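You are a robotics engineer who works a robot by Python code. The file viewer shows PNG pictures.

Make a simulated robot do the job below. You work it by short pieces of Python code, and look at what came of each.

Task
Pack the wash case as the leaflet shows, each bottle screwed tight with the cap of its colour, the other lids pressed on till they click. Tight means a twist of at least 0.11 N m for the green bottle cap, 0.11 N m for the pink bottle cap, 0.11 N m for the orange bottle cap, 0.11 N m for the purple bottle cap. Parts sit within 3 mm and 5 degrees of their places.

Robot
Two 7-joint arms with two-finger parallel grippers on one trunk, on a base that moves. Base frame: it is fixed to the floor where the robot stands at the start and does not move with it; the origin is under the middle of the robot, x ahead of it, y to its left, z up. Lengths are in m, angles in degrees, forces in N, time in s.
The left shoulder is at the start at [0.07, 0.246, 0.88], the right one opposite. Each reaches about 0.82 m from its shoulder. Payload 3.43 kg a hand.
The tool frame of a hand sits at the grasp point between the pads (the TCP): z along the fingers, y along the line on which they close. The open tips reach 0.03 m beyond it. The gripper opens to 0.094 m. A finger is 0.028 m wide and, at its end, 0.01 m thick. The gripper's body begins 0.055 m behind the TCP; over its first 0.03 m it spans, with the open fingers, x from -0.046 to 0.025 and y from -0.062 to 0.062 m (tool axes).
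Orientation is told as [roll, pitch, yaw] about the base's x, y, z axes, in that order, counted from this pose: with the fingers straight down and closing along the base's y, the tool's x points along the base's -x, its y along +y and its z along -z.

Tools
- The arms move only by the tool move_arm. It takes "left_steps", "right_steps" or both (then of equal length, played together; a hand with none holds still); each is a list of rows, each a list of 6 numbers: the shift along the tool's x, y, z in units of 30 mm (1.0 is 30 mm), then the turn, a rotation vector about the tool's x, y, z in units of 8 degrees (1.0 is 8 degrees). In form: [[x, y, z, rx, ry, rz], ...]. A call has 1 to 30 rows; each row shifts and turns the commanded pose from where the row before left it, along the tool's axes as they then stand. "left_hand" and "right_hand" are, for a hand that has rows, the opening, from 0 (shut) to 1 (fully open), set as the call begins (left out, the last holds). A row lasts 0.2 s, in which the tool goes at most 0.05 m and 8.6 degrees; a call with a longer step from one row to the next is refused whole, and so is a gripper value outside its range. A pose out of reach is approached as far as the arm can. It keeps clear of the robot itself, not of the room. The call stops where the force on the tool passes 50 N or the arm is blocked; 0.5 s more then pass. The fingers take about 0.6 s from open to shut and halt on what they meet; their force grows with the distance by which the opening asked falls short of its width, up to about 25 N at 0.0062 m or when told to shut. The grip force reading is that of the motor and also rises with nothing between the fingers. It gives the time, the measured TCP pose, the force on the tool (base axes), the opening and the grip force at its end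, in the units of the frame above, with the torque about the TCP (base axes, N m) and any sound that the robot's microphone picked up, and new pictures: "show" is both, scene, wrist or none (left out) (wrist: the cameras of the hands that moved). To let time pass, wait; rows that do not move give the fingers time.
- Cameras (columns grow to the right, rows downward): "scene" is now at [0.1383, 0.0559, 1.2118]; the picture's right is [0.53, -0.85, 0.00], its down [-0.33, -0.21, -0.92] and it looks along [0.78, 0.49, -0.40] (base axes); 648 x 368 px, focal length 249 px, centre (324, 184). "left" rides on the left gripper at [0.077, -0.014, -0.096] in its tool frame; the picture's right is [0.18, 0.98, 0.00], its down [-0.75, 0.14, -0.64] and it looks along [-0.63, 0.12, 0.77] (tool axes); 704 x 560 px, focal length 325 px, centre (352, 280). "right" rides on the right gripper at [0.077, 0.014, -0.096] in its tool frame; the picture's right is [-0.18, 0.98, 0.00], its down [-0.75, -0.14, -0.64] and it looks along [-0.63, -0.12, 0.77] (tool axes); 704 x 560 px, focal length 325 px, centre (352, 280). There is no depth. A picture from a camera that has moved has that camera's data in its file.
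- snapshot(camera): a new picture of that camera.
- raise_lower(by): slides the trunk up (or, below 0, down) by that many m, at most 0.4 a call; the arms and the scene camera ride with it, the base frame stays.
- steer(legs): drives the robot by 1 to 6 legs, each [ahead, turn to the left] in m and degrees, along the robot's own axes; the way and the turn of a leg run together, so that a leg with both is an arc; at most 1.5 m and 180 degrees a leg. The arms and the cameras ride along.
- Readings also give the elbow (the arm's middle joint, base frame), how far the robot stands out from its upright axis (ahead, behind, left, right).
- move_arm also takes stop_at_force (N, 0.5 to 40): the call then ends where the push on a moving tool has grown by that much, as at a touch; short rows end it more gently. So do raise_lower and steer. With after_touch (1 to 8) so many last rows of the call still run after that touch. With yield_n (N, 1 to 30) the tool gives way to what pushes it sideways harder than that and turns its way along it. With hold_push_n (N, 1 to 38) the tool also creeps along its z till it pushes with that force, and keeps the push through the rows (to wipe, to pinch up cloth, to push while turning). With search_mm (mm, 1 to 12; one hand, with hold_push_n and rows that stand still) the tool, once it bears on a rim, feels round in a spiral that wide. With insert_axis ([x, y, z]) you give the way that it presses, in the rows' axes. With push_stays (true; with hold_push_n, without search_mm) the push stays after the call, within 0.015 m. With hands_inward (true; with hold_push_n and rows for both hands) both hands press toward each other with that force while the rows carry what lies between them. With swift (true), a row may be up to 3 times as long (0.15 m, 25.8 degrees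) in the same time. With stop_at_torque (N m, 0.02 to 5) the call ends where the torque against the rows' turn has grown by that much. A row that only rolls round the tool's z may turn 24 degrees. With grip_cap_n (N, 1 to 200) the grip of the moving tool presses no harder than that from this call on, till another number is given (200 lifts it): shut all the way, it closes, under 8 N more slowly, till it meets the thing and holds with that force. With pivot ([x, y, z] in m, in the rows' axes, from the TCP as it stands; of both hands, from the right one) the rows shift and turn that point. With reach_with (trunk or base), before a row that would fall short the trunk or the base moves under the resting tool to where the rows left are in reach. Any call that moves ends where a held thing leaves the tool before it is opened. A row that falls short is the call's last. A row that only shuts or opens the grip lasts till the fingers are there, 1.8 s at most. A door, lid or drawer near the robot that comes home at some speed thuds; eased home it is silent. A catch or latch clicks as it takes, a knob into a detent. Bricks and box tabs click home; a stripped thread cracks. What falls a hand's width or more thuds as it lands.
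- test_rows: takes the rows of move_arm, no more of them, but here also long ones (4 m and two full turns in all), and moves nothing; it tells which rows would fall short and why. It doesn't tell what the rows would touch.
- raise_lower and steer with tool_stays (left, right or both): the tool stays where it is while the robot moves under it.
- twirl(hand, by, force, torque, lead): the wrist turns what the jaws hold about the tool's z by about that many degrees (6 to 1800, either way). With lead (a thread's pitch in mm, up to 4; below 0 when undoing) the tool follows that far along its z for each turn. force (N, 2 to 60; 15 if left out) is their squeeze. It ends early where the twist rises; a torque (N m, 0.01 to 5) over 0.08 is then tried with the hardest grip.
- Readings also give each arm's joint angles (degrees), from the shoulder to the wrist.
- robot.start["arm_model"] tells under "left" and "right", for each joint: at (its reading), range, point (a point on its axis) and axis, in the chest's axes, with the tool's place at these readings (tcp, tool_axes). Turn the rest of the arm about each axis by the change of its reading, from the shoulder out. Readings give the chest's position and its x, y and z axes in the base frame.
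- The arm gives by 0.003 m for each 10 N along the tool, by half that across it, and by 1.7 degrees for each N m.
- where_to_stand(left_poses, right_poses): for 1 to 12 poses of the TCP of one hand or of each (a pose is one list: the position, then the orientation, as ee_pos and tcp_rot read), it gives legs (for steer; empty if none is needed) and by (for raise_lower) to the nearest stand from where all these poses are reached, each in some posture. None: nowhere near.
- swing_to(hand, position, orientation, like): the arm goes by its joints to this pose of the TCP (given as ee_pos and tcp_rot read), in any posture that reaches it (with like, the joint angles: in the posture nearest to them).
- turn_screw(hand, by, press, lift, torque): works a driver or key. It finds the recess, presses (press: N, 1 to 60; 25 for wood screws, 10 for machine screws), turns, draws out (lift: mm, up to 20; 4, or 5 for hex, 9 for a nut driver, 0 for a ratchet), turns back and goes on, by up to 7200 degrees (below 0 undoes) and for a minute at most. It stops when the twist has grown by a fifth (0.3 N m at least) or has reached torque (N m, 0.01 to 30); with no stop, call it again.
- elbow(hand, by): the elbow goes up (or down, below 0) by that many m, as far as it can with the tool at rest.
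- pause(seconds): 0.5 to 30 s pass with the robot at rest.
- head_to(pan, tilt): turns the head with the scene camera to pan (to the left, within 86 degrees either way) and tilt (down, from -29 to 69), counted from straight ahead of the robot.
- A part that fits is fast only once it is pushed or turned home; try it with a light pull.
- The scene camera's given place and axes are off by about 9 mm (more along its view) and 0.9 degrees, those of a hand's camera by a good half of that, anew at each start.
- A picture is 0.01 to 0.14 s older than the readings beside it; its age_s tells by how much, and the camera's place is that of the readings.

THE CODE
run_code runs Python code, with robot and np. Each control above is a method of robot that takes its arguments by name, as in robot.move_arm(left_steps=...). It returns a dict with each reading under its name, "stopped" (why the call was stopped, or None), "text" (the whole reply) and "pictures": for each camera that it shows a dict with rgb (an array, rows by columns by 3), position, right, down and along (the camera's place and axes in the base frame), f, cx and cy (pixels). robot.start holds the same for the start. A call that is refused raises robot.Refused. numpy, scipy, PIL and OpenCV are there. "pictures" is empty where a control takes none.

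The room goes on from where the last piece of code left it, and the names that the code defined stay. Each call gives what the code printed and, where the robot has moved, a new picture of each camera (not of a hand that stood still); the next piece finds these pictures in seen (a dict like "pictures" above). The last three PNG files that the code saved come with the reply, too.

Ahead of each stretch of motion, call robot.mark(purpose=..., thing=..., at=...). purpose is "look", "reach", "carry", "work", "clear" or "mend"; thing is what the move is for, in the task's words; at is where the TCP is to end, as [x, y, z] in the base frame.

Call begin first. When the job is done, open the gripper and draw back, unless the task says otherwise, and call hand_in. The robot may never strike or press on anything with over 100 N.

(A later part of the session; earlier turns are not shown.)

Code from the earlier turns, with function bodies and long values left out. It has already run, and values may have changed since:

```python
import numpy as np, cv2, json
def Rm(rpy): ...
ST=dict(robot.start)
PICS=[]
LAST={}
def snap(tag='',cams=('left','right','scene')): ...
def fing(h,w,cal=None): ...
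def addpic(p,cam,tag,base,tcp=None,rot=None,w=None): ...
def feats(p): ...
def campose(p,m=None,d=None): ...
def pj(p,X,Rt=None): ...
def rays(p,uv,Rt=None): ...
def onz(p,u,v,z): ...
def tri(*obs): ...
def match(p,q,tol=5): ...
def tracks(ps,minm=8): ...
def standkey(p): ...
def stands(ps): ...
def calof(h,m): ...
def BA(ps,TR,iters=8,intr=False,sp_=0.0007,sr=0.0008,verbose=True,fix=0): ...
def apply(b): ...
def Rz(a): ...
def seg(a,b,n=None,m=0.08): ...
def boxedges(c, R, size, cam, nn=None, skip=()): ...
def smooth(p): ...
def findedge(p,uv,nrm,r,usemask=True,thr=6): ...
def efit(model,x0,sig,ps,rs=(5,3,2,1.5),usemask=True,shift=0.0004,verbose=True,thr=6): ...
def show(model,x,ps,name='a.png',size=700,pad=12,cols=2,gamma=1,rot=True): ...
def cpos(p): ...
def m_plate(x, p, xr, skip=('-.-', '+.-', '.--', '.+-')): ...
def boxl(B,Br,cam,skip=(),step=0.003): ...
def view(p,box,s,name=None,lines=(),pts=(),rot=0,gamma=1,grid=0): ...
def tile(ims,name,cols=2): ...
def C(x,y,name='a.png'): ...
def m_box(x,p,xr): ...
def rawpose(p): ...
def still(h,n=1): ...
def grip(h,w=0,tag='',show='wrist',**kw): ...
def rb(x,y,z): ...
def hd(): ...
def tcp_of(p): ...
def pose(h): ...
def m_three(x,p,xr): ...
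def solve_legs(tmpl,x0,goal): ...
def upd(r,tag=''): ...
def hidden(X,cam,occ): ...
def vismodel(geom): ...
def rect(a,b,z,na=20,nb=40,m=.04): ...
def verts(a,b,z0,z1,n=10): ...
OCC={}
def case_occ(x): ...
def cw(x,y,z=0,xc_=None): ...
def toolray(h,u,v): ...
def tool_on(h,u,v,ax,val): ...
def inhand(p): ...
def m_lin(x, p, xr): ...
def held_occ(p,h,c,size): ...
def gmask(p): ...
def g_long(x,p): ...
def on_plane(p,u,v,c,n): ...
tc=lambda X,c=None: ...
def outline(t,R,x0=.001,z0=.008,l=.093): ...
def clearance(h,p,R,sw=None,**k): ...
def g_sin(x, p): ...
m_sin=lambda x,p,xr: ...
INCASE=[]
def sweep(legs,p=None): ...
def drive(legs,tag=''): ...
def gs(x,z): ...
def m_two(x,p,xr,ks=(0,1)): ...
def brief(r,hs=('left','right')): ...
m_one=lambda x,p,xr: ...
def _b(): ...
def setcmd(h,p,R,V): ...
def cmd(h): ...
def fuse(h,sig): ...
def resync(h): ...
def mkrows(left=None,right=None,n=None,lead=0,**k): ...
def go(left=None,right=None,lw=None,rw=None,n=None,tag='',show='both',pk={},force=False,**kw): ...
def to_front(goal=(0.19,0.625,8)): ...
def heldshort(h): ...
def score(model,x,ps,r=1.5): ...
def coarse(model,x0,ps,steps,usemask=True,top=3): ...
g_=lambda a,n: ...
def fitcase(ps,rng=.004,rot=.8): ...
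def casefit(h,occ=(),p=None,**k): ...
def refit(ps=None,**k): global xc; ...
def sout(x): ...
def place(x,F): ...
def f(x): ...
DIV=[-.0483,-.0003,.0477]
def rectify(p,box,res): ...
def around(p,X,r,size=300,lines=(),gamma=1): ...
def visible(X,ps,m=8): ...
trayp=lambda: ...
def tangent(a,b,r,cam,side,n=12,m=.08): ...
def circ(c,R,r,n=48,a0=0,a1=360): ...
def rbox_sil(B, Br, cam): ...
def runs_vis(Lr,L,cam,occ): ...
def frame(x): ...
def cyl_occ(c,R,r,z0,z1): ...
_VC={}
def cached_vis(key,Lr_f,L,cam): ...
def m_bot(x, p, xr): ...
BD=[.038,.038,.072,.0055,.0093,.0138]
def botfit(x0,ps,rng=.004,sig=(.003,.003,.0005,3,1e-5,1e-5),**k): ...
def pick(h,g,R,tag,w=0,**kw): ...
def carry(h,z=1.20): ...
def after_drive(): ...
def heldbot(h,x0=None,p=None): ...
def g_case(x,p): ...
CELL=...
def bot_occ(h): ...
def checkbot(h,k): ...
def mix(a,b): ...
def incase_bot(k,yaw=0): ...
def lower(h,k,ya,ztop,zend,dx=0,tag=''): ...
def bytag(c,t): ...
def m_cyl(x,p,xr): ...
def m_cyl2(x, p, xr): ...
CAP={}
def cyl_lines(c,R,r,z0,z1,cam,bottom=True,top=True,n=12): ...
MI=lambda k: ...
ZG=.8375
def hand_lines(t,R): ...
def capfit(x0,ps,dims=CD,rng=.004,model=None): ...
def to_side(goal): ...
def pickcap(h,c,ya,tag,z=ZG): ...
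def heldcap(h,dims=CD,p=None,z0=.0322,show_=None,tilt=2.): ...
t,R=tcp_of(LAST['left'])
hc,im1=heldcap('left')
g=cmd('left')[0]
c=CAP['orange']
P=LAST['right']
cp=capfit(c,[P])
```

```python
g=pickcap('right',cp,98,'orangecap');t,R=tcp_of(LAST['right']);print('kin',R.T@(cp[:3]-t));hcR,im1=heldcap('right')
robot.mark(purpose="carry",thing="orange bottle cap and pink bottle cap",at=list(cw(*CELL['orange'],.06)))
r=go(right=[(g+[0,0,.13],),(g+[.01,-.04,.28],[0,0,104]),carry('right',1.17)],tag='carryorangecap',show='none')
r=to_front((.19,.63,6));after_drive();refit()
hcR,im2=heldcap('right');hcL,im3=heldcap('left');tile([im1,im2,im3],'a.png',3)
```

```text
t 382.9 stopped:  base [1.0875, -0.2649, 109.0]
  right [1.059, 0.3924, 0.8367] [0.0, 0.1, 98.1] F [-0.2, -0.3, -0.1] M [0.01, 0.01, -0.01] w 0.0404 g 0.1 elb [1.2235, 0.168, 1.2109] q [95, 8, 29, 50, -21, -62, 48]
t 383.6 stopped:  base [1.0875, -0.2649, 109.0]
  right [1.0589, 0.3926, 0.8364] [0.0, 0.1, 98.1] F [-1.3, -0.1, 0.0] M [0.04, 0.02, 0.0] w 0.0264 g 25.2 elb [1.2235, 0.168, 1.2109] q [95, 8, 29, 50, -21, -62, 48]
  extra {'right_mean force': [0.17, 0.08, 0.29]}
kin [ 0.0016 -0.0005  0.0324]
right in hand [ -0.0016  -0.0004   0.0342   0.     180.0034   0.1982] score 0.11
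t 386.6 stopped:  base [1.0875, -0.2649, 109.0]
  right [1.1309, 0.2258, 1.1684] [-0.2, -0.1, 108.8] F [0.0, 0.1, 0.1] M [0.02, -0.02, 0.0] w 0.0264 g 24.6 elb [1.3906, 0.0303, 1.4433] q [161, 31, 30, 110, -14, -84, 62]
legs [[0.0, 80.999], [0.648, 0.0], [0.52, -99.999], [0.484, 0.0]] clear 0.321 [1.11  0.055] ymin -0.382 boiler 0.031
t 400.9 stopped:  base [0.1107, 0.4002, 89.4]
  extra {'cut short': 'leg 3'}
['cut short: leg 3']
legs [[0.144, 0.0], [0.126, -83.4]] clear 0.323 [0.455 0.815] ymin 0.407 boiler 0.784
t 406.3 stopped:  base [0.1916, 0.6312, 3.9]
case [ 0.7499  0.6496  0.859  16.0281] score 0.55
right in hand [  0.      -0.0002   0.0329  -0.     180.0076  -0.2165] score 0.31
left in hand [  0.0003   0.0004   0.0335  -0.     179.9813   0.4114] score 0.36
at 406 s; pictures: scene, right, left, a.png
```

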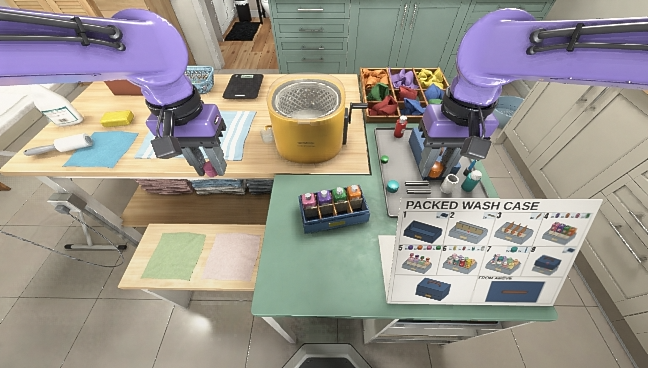

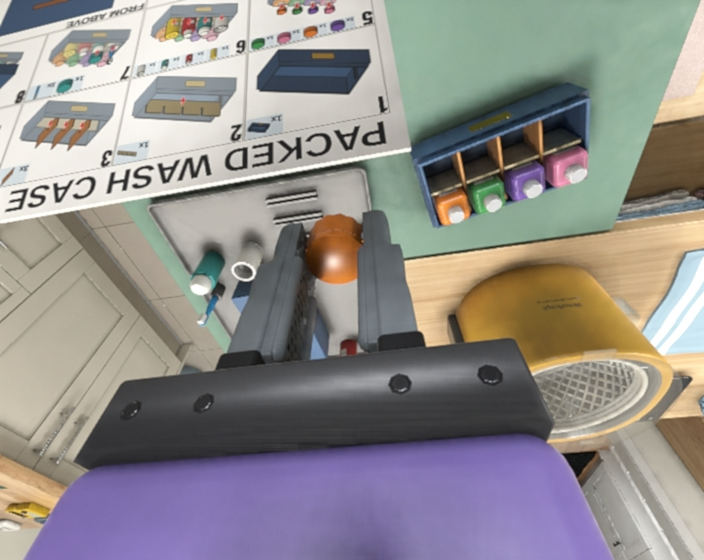

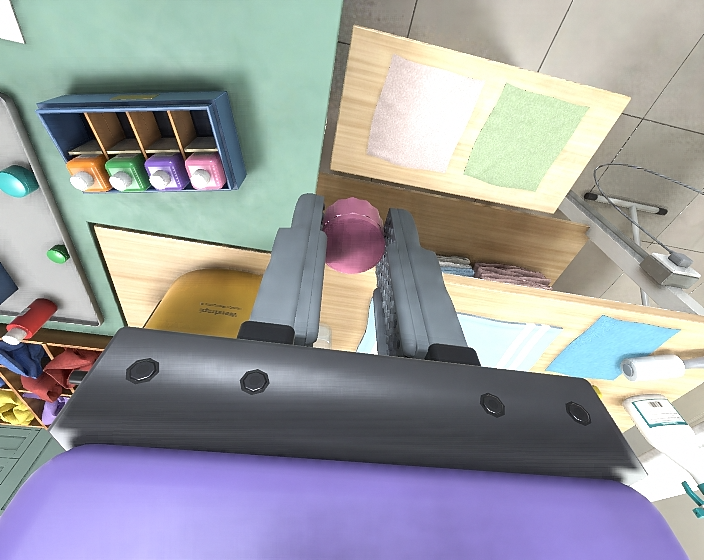

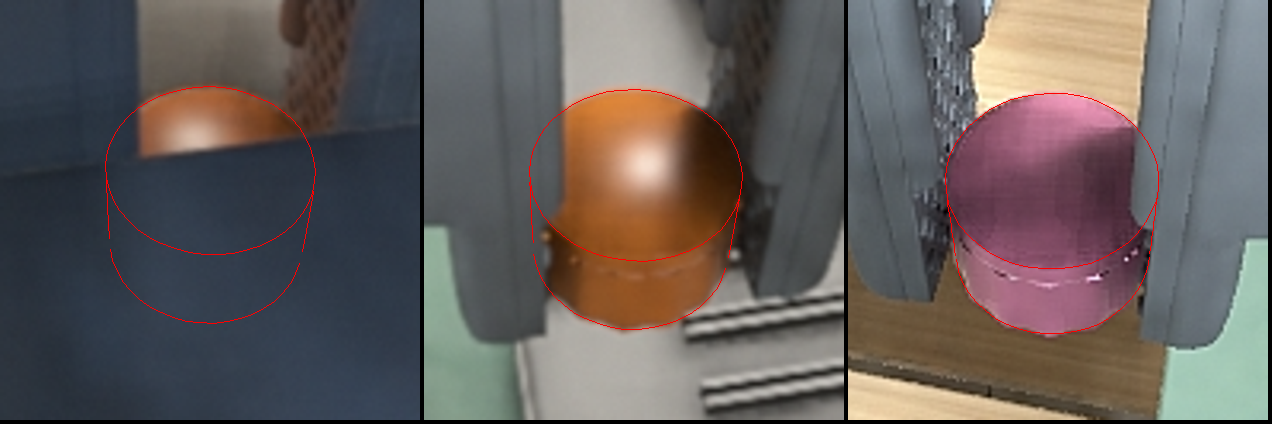

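```python
ZF=-.0555
def case_world_occ(x,skip=None):
    c=x[:3];R=Rz(x[3])
    occ=case_occ(x)+[('box',c+R@[0,0,-.031],R,[.003,.188,.05])]+[('box',c+R@[0,y,-.031],R,[.091,.003,.05]) for y in DIV]
    return occ+[(o[0],c+R@o[1],R@o[2],o[3]) for o in INCASE if skip is None or np.linalg.norm(o[1][:2]-np.array(CELL[skip]))>.01]
def cap_occ(h,z0=.033,r=.0145,H=.018):
    t,R=tcp_of(LAST[h]);return [('cyl',t+R@[0,0,z0-H/2+.0005],R,(r,H))]
BIN={k:np.array([*CELL[k],0.]) for k in('pink','purple','green','orange')}
def fitbot_in(k,ps,x,extra=(),yaw=None,rng=.003,rot=3):
    for p in ps: OCC[p['id']]=case_world_occ(x,k)+list(extra)
    _VC.clear();x0=np.r_[cw(*BIN[k][:2],ZF,x),x[3]+(BIN[k][2] if yaw is None else yaw),0,0,BD]
    b=coarse(m_bot,x0,ps,{0:g_(rng,13),1:g_(rng,13),3:g_(rot,7)})
    b=efit(m_bot,b,[.002,.002,.0005,3,1e-5,1e-5]+[1e-6]*6,ps,rs=(2.5,2,1.5),shift=1e-6 if len(ps)==1 else .0005,verbose=False)
    print(k,'rel cell mm',(tc(b[:3],x)-[*CELL[k],ZF])*1e3,'yaw',round(b[3]-x[3],1),'score',round(score(m_bot,b,ps),2));return b
robot.mark(purpose="carry",thing="pink bottle cap",at=list(cw(*CELL['pink'],.055)))
r=go([(cw(.0,.11,.24),[0,0,70]),(cw(*CELL['pink'],.14),[0,0,100]),(cw(*CELL['pink'],.088),)],tag='hoverpinkcap')
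def checkcap(h,k):
    P=LAST[h];hc,im=heldcap(h);x=casefit(h,cap_occ(h));b=fitbot_in(k,[P],x,cap_occ(h));t,R=tcp_of(P)
    print('cap rim - neck top (case axes) mm',Rz(x[3]).T@(t+R@hc[:3]-b[:3]-[0,0,.0858])*1e3,' cmd-pose',Rz(x[3]).T@(cmd(h)[0]-t)*1e3)
    view(P,(250,60,450,300),4,'a.png',[pj(P,l) for l in m_bot(b,P,b)]+[pj(inhand(P),l) for l in m_cyl(hc,inhand(P),hc)],rot=180,gamma=.8);return hc,x,b
hc,xc2,b=checkcap('left','pink')
```

```text
t 410.0 stopped:  base [0.1916, 0.6312, 3.9]
  left [0.7529, 0.7273, 0.9484] [-0.2, -0.1, 100.1] F [-0.3, 0.3, -0.8] M [0.0, -0.05, 0.0] w 0.0262 g 24.7 elb [0.5012, 0.8266, 1.3381] q [123, -13, 17, 74, 5, -56, 138]
left in hand [  0.0002   0.0004   0.0335   0.     180.1285   0.8159] score 0.35
case [ 0.7496  0.6495  0.8594 15.936 ] score 0.38 tcp in case [24.673  73.9777 89.1891] cmd [24.365  72.5837 88.0784] rot rel [-0.3206 -0.0925 84.1234]
pink rel cell mm [0.2024 0.7239 1.4943] yaw 0.7 score 0.72
cap rim - neck top (case axes) mm [ 0.2072  1.0999 23.8901]  cmd-pose [-0.308  -1.394  -1.1106]
at 410 s; pictures: scene, left, a.png
```

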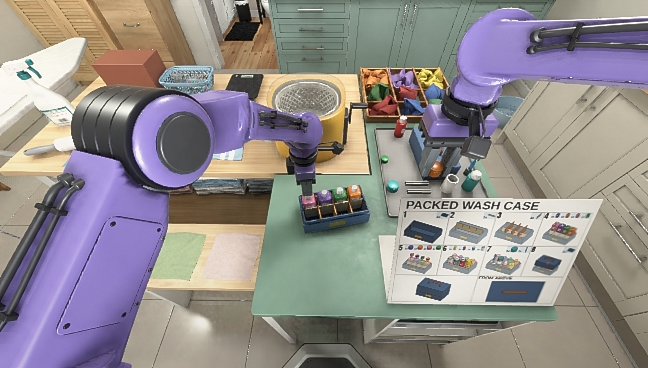

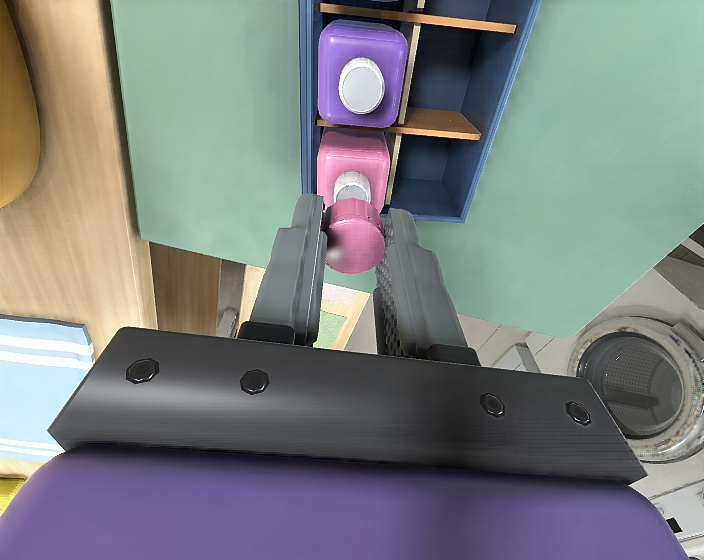

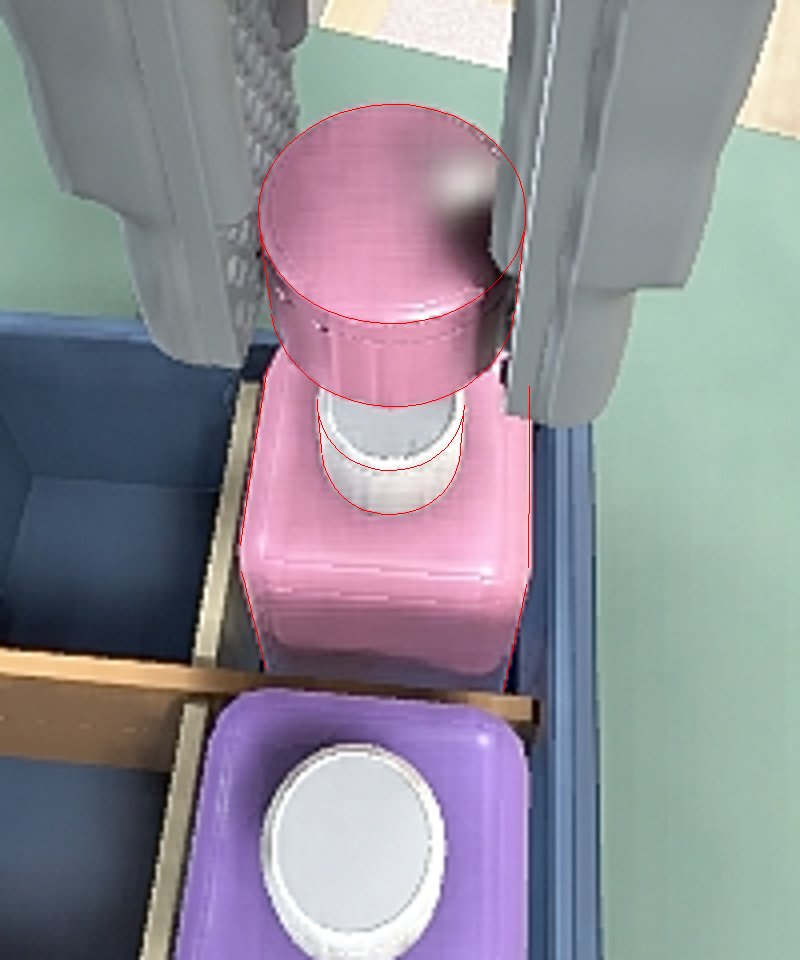

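```python
def setcap(h,b,hc,ya,tag):
    R=Rm([0,0,ya]);top=b[:3]+[0,0,.0858];tg=top-R@np.r_[hc[:2],hc[2]]
    r=go(**{h:[(tg+[0,0,.008],R),(tg+[0,0,-.015],)]},tag=tag,stop_at_force=3,pk=dict(dp=.0025,blend=0))
    t,R=pose(h);print('cap rim - neck top mm',(t+R@hc[:3]-top)*1e3);return r
r=setcap('left',b,hc,100,'setpinkcap')
P=LAST['left'];view(P,(270,110,440,300),5,'a.png',rot=180,gamma=.8)
```

```text
t 413.6 stopped: stopped in row 15 (left hand): the force on the tool changed by as much as was asked; the  base [0.1916, 0.6312, 3.9]
  left [0.7528, 0.7255, 0.9154] [-0.1, -0.1, 100.1] F [0.1, 0.3, 1.3] M [-0.02, 0.01, 0.01] w 0.0262 g 24.8 elb [0.5089, 0.8215, 1.3165] q [118, -14, 15, 72, 4, -54, 137]
cap rim - neck top mm [-0.5325 -0.0591 -8.9267]
at 414 s; pictures: scene, left, a.png
```

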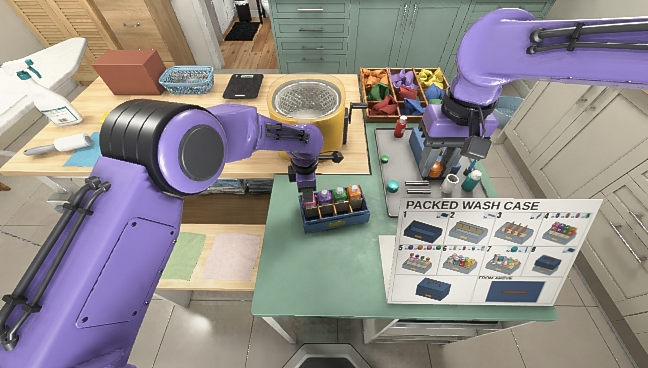

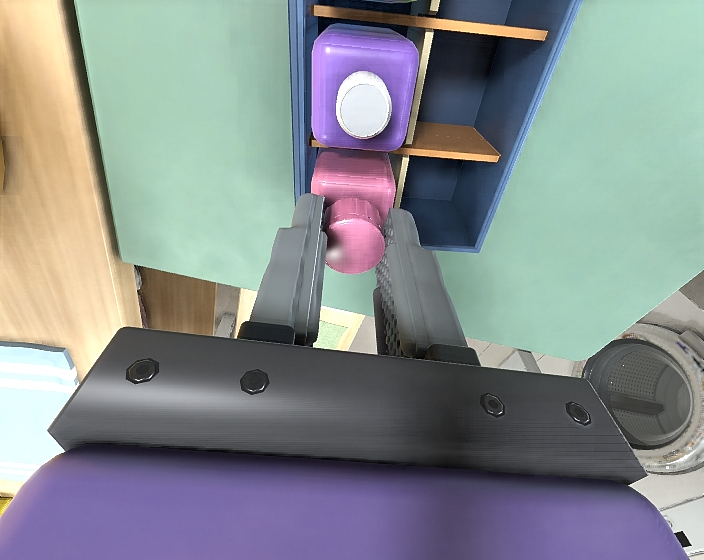

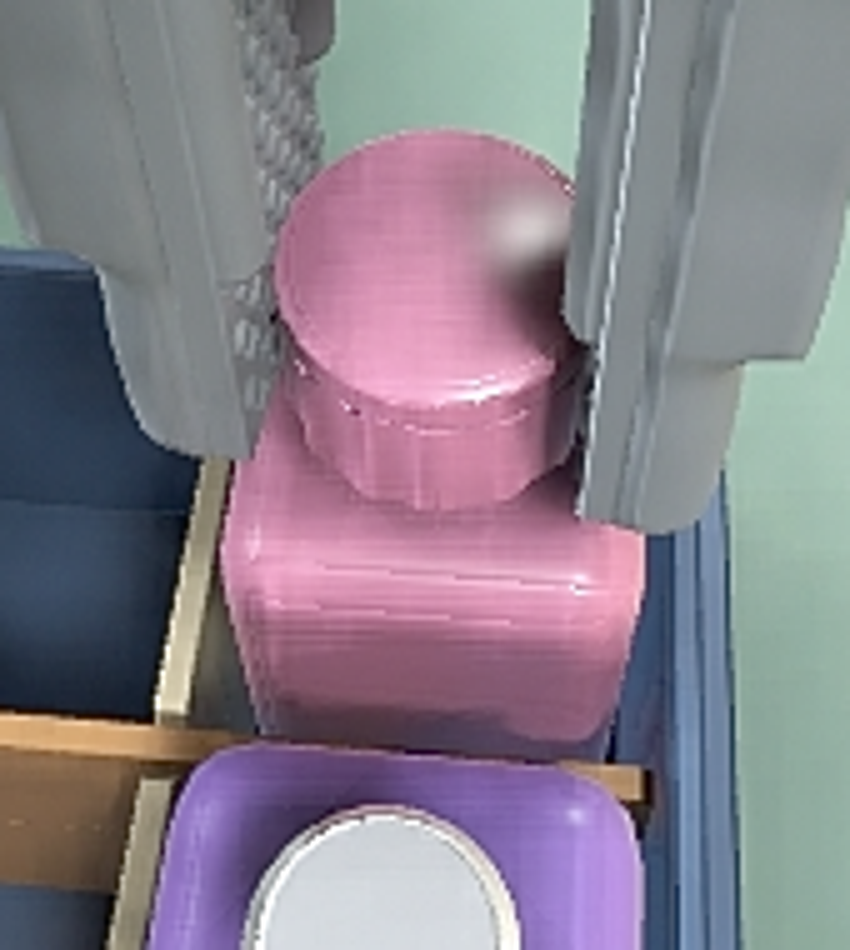

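```python
def turn(h,deg,step=12,push=5,torque=0.08,tag='turn',tail=0,**kw):
    n=max(1,int(round(abs(deg)/step)));rows=[[0,0,0,0,0,deg/n/8]]*n+[[0.]*6]*tail
    if push: kw['hold_push_n']=push
    if torque: kw['stop_at_torque']=torque
    z0=ST[h+'_ee_pos'][2];y0=ST[h+'_tcp_rot'][2]
    r=upd(robot.move_arm(**{h+'_steps':rows},show='both',**kw),tag);brief(r,[h]);resync(h)
    print('  stop:',r['stopped'],'| dz mm',round((r[h+'_ee_pos'][2]-z0)*1e3,1),'dyaw',round((y0-r[h+'_tcp_rot'][2])%360,1),[ (k,v) for k,v in r.items() if 'joints allow' in k]);return r
robot.mark(purpose="work",thing="pink bottle cap",at=list(pose('left')[0]-[0,0,.003]))
r=turn('left',216)
```

```text
t 417.8 stopped:  base [0.1916, 0.6312, 3.9]
  left [0.7538, 0.7247, 0.9152] [-0.1, -0.2, -116.0] F [-0.3, -1.4, 3.4] M [-0.02, 0.04, 0.03] w 0.0262 g 24.9 elb [0.53, 0.9215, 1.2581] q [103, 8, 50, 71, -42, -71, -50]
  stop: None | dz mm -0.2 dyaw 216.1 [("left joints allow a turn about the tool's z of", [130.0, -230.0])]
at 418 s; pictures: scene, left
```

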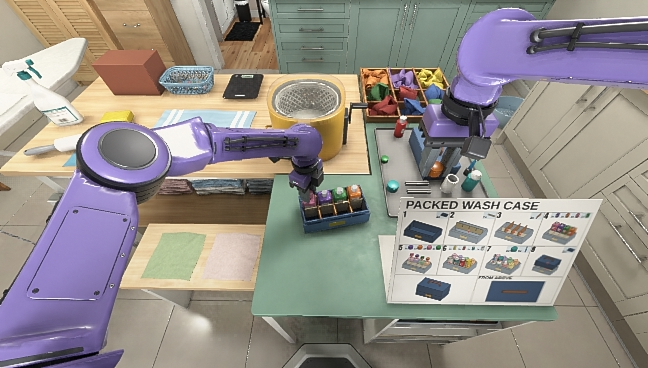

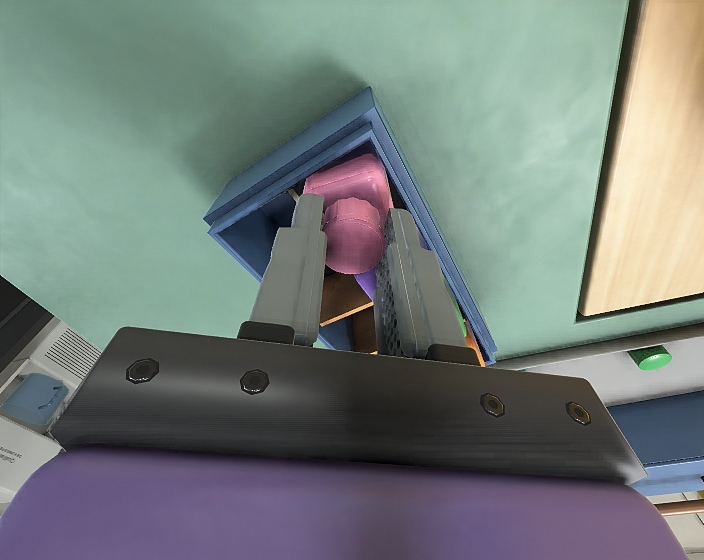

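```python
P=LAST['left'];x=casefit('left',cap_occ('left'));b1=fitbot_in('pink',[P],x,cap_occ('left'),yaw=-10,rot=12)
im=view(P,(270,110,440,300),4,None,[pj(P,l) for l in m_bot(b1,P,b1)],rot=180,gamma=.8)
r=turn('left',120,step=6)
P=LAST['left'];tile([im,view(P,(270,110,440,300),4,rot=180,gamma=.8)],'a.png')
```

```text
case [ 0.7517  0.6485  0.8595 15.9585] score 0.5 tcp in case [22.8797 72.6742 55.5673] cmd [22.8797 72.6742 55.5673] rot rel [  -0.1465   -0.1345 -131.8834]
pink rel cell mm [-1.0796  0.5114 -0.0366] yaw -9.1 score 0.5
t 422.2 stopped:  base [0.1916, 0.6312, 3.9]
  left [0.7525, 0.7259, 0.9138] [0.0, 0.2, 124.3] F [-0.6, -1.3, 3.2] M [-0.02, 0.03, 0.02] w 0.0262 g 25.2 elb [0.5279, 0.9461, 1.2204] q [94, 14, 65, 71, -54, -81, -163]
  stop: None | dz mm -1.4 dyaw 119.7 [("left joints allow a turn about the tool's z of", [10.0, -330.0])]
at 422 s; pictures: scene, left, a.png
```

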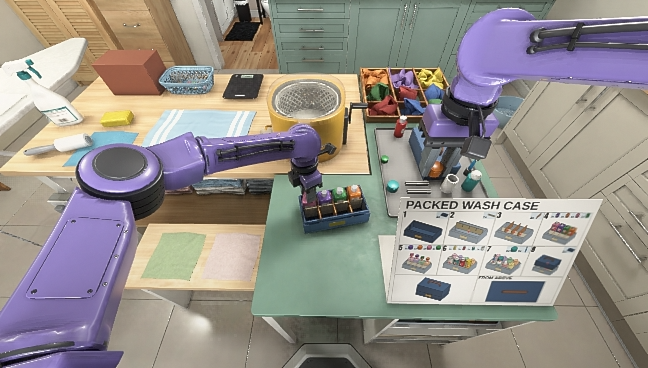

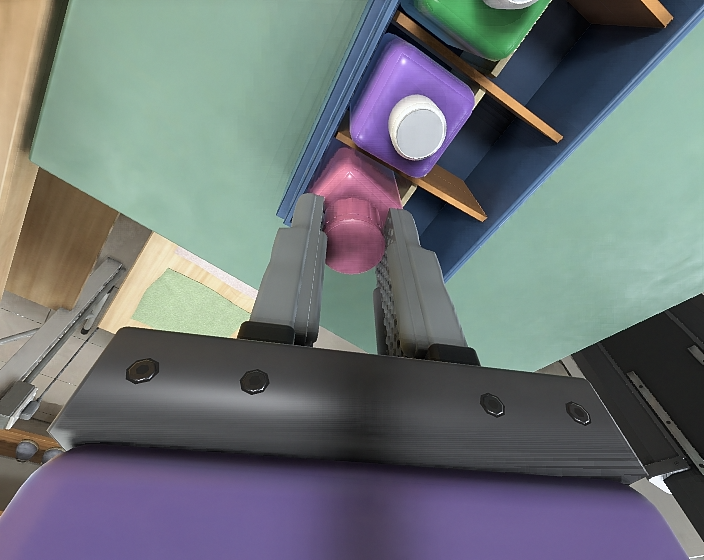

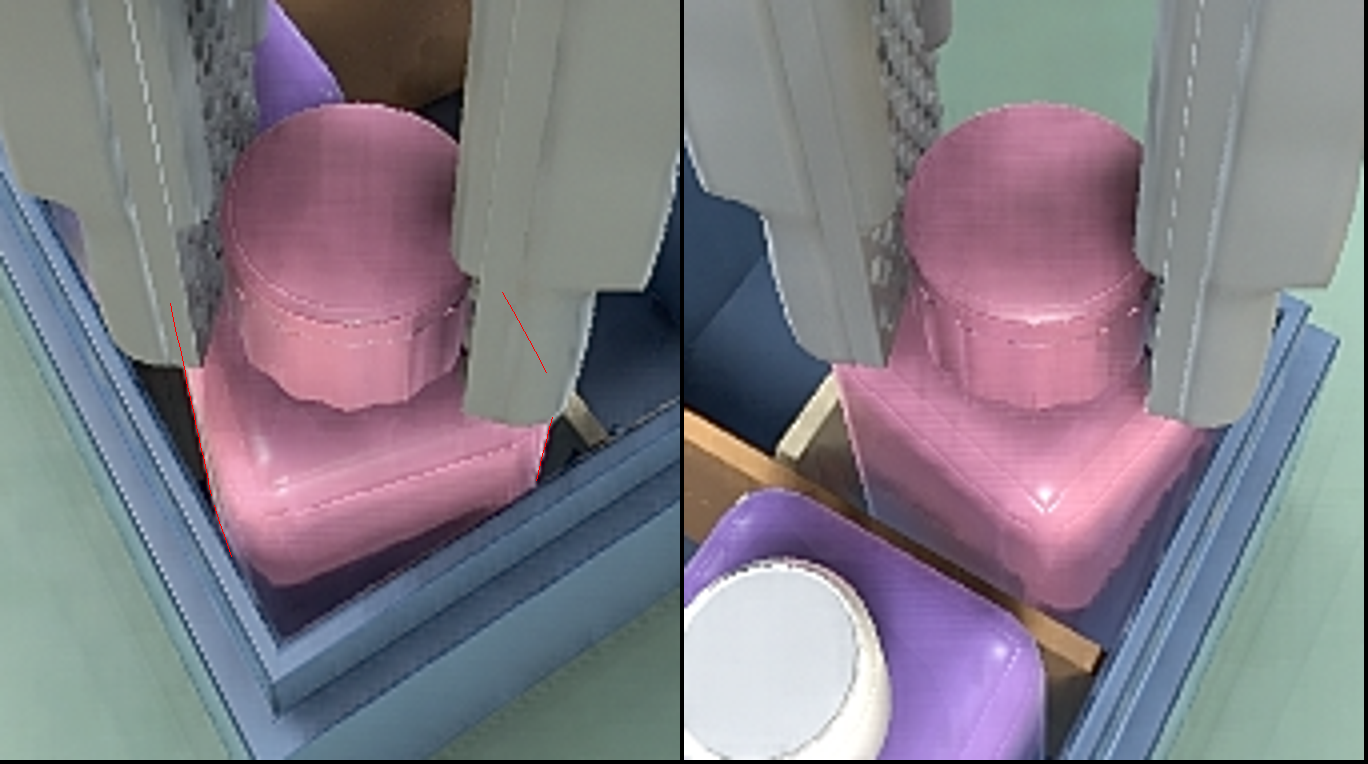

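```python
def rewind(h,deg,w=.035,cap=12):
    n=int(np.ceil(deg/23.5));rows=[[0.]*6]+[[0,0,0,0,0,-deg/n/8]]*n
    r=upd(robot.move_arm(**{h+'_steps':rows,h+'_hand':w/.094}),'rewind');brief(r,[h])
    r=grip(h,0,'regrip',grip_cap_n=cap);resync(h);return r
r=grip('left',.035,'open',show='none')
n=13;r=upd(robot.move_arm(left_steps=[[0,0,0,0,0,-300/n/8]]*n),'rewind');brief(r,['left'])
r=grip('left',0,'regrip',grip_cap_n=12);resync('left')
r=turn('left',180,step=6,torque=.08)
```

```text
t 422.9 stopped:  base [0.1916, 0.6312, 3.9]
  left [0.7525, 0.7274, 0.9108] [0.0, 0.2, 124.2] F [-0.3, -0.4, 0.2] M [0.02, 0.0, -0.02] w 0.0349 g 0.1 elb [0.5286, 0.9497, 1.2205] q [94, 14, 65, 71, -55, -81, -163]
  extra {'left_mean force': [-0.23, -0.41, 1.07]}
t 426.0 stopped:  base [0.1916, 0.6312, 3.9]
  left [0.7528, 0.7271, 0.9106] [0.1, -0.1, 64.6] F [0.8, 0.9, -0.3] M [-0.02, 0.0, 0.0] w 0.0349 g 0.0 elb [0.5117, 0.8246, 1.314] q [117, -14, 16, 71, 3, -54, 102]
t 426.9 stopped:  base [0.1916, 0.6312, 3.9]
  left [0.753, 0.725, 0.9121] [0.1, -0.1, 64.3] F [-0.2, 0.6, -0.6] M [-0.03, -0.02, 0.0] w 0.0273 g 11.9 elb [0.5117, 0.8246, 1.314] q [117, -14, 16, 71, 3, -54, 102]
  extra {'left_mean force': [0.24, -0.06, -0.07]}
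t 433.5 stopped:  base [0.1916, 0.6312, 3.9]
  left [0.7529, 0.724, 0.9097] [0.3, -0.2, -115.9] F [-2.7, -3.1, 4.6] M [-0.03, 0.11, 0.05] w 0.0273 g 11.7 elb [0.5254, 0.9104, 1.2632] q [105, 6, 45, 71, -39, -67, -53]
  stop: None | dz mm -2.4 dyaw 180.2 [("left joints allow a turn about the tool's z of", [130.0, -210.0])]
at 433 s; pictures: scene, left
```

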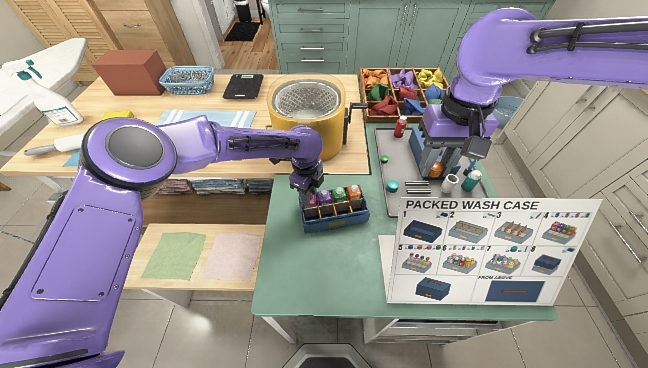

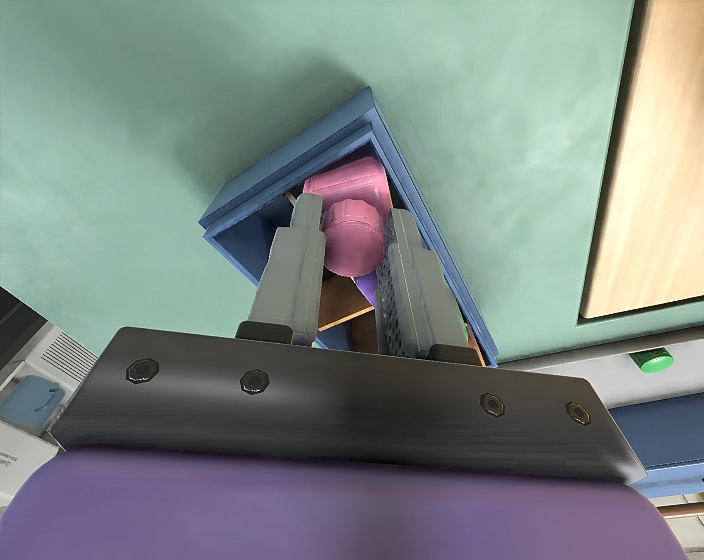

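```python
import inspect
snap('pk0')
print(robot.snapshot(camera='left')['text'])
hc,im=heldcap('left',z0=.028)
view(LAST['left'],(250,60,450,300),4,'a.png',[],rot=180,gamma=.8)
from PIL import Image
Image.fromarray(LAST['left']['rgb']).save('b.png')
Image.fromarray(LAST['scene']['rgb']).resize((1296,736)).save('c.png')
```

```text
taken
left in hand [  0.0014   0.0002   0.0299  -0.     180.0703   0.2354] score 0.37
at 433 s; pictures: a.png, b.png, c.png
```

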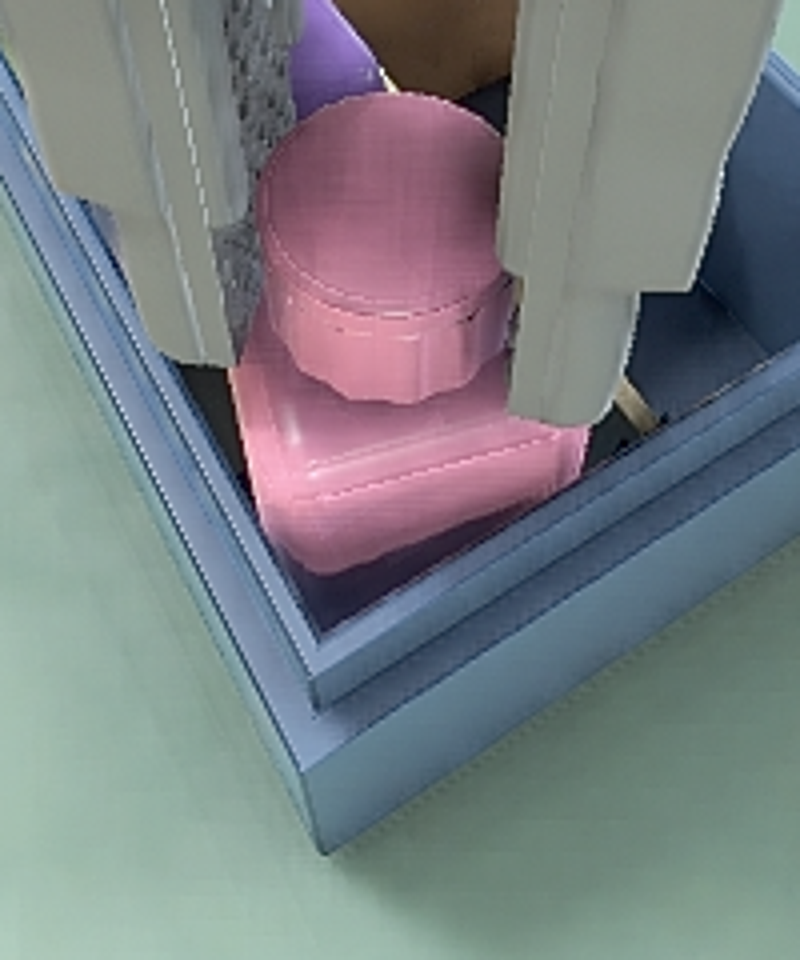

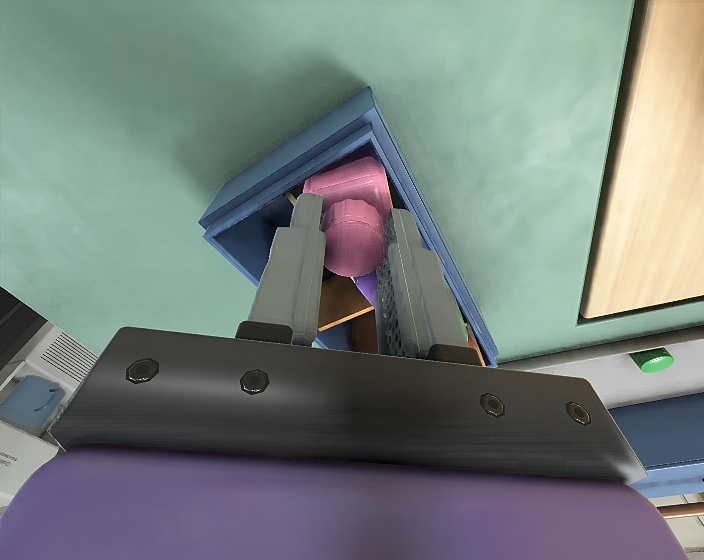

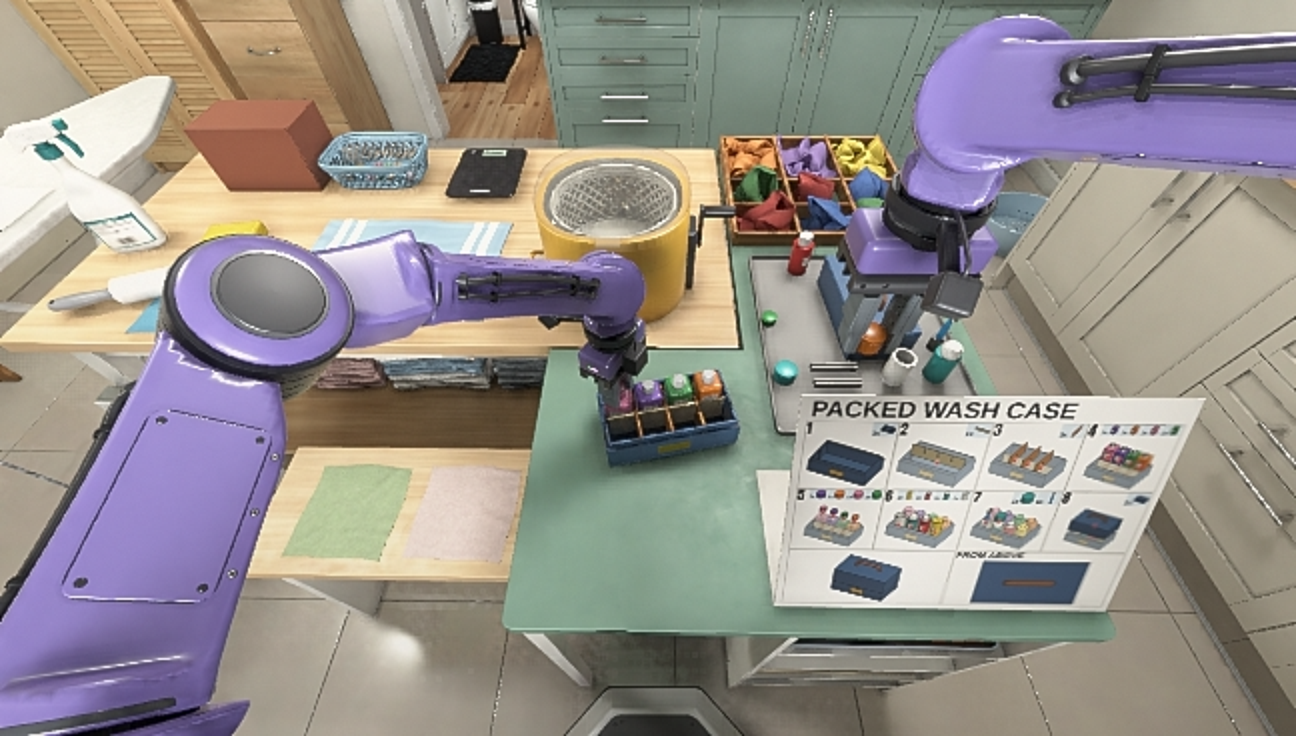

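```python
ims=[]
for i in (180,182,184,186,187,189):
    P=PICS[i];hc,im=heldcap('left',p=P,z0=.029)
    t,R=tcp_of(P);print(i,P.get('tag'),'tcp z',round(t[2],4),'rim z',round((t+R@hc[:3])[2],4))
    ims.append(view(P,(295,140,415,290),3.6,None,[],rot=180,gamma=.9))
tile(ims,'a.png',3)
```

```text
left in hand [  0.0004   0.0005   0.0333  -0.     180.1224   0.9341] score 0.35
180 hoverpinkcap tcp z 0.9486 rim z 0.9153
left in hand [  0.0003   0.0005   0.0333  -0.     180.1055   0.4285] score 0.35
182 setpinkcap tcp z 0.9158 rim z 0.8824
left in hand [  0.0006   0.0002   0.0326  -0.     180.0052   0.0102] score 0.34
184 turn tcp z 0.915 rim z 0.8824
left in hand [  0.0007   0.0003   0.0325   0.     179.9217   1.1147] score 0.35
186 turn tcp z 0.9135 rim z 0.881
left in hand [  0.0007   0.0004   0.031   -0.     180.177   -0.0079] score 0.34
187 regrip tcp z 0.9113 rim z 0.8803
left in hand [  0.0014   0.0002   0.0299   0.     180.0736   0.2349] score 0.37
189 turn tcp z 0.9095 rim z 0.8796
at 433 s; pictures: a.png
```

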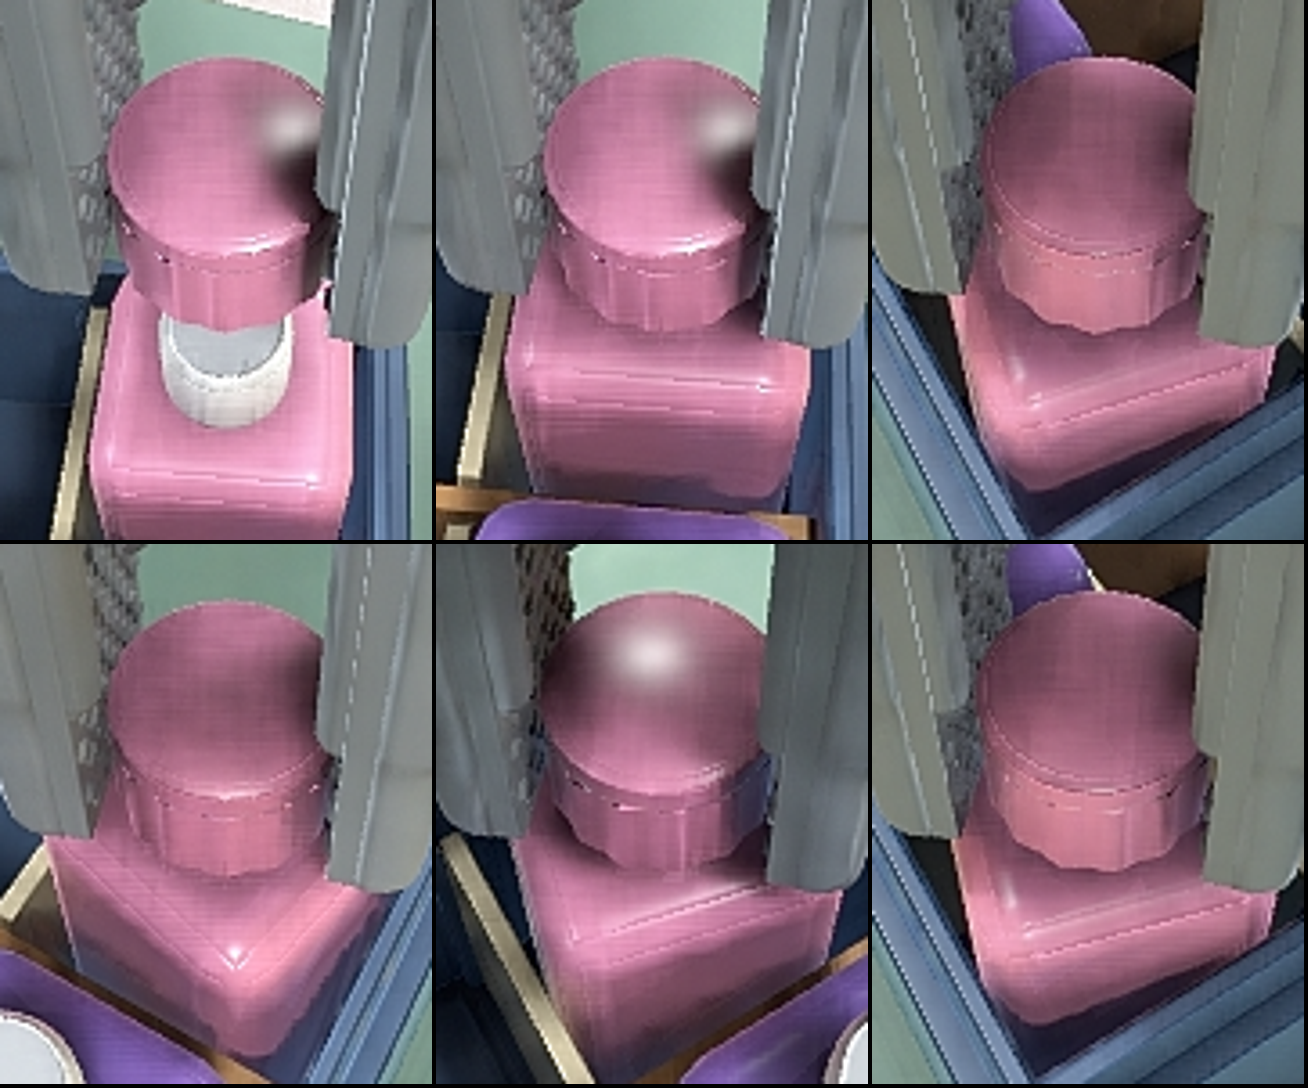

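```python
robot.mark(purpose='work',thing='pink bottle cap',at=[0.753,0.724,0.908])
r=turn('left',120,step=6,push=3,torque=0.10)
hc,im=heldcap('left',z0=.029);t,R=tcp_of(LAST['left']);print('rim z',(t+R@hc[:3])[2])
view(LAST['left'],(250,90,450,300),4,'a.png',[],rot=180,gamma=.8)
```

```text
t 438.0 stopped:  base [0.1916, 0.6312, 3.9]
  left [0.7527, 0.7269, 0.9079] [0.1, 0.0, 124.2] F [-0.6, 0.1, 2.5] M [0.0, 0.01, -0.01] w 0.0273 g 12.2 elb [0.53, 0.9417, 1.2246] q [96, 13, 62, 71, -53, -79, -164]
  stop: None | dz mm -1.8 dyaw 119.9 [("left joints allow a turn about the tool's z of", [10.0, -310.0])]
left in hand [ -0.0008   0.0004   0.0326  -0.     179.9498  -0.2378] score 0.27
rim z 0.8758272621638588
at 438 s; pictures: scene, left, a.png
```

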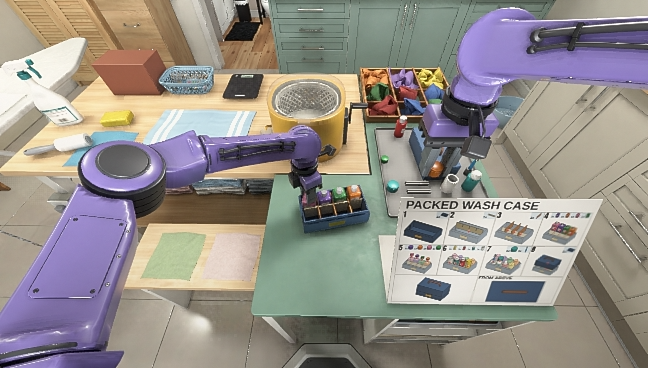

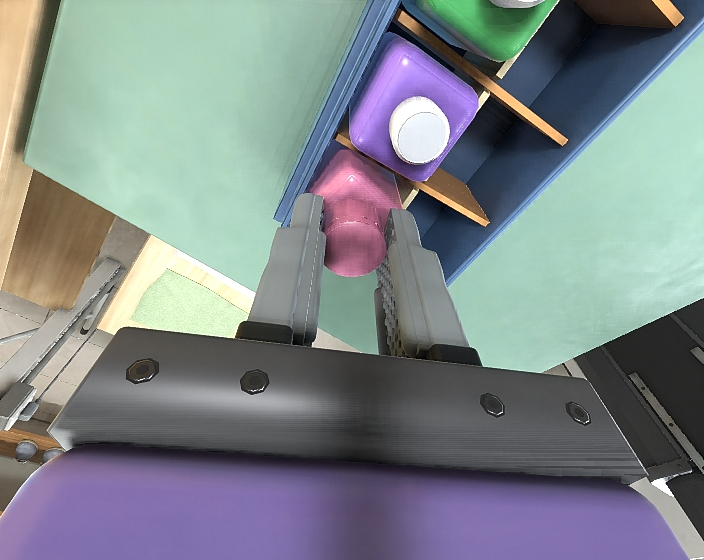

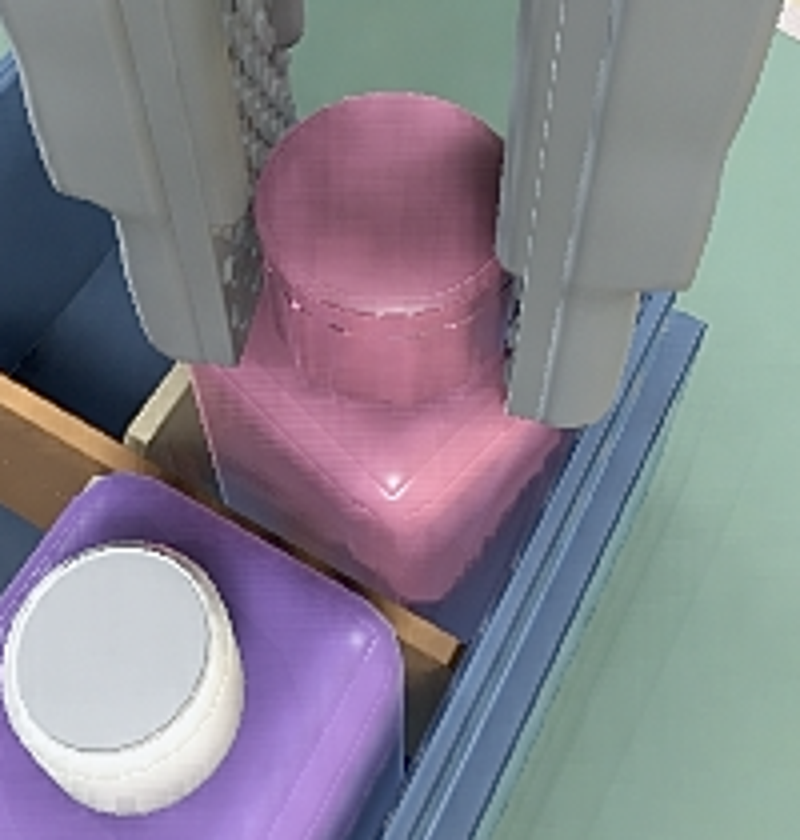

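```python
def regrip(h,back,dz=0.,w=.036,cap=12):
    n=int(np.ceil(back/24));rows=[[0.]*6]*2+[[0,0,-dz/.03,0,0,0]]*(1 if dz else 0)+[[0,0,0,0,0,-back/n/8]]*n
    r=upd(robot.move_arm(**{h+'_steps':rows,h+'_hand':w/.094},show='wrist'),'back');brief(r,[h]);resync(h)
    return grip(h,0,'regrip',grip_cap_n=cap)
robot.mark(purpose='work',thing='pink bottle cap',at=[0.753,0.725,0.909])
r=regrip('left',240,.003)
r=turn('left',180,step=6,push=3,torque=0.12)
view(LAST['left'],(250,90,450,300),4,'a.png',[],rot=180,gamma=.8)
```

```text
t 441.4 stopped:  base [0.1916, 0.6312, 3.9]
  left [0.7533, 0.7261, 0.9102] [-0.1, -0.2, 4.2] F [0.2, -0.5, -0.2] M [0.07, 0.0, -0.04] w 0.0363 g 0.1 elb [0.5146, 0.832, 1.3107] q [116, -12, 18, 71, -2, -54, 44]
t 442.5 stopped:  base [0.1916, 0.6312, 3.9]
  left [0.7539, 0.7269, 0.9102] [-0.1, -0.1, 4.2] F [-0.5, -0.3, -0.6] M [-0.01, 0.0, -0.03] w 0.0267 g 12.7 elb [0.5119, 0.8343, 1.3087] q [116, -12, 19, 71, -2, -54, 44]
  extra {'left_mean force': [-0.23, -0.32, 0.17]}
t 446.3 stopped: stopped in row 16 (left hand): the torque grew by the amount asked; the commanded pose is  base [0.1916, 0.6312, 3.9]
  left [0.7531, 0.7249, 0.9094] [0.2, 0.2, -84.2] F [-0.3, 0.6, 1.2] M [0.0, 0.0, 0.0] w 0.0267 g 12.0 elb [0.5222, 0.8804, 1.2895] q [111, -1, 34, 71, -25, -60, -29]
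  stop: stopped in row 16 (left hand): the torque grew by the amount asked; the commanded pose is now the measured one | dz mm -0.8 dyaw 88.4 [("left joints allow a turn about the tool's z of", [160.0, -140.0])]
at 446 s; pictures: scene, left, a.png
```

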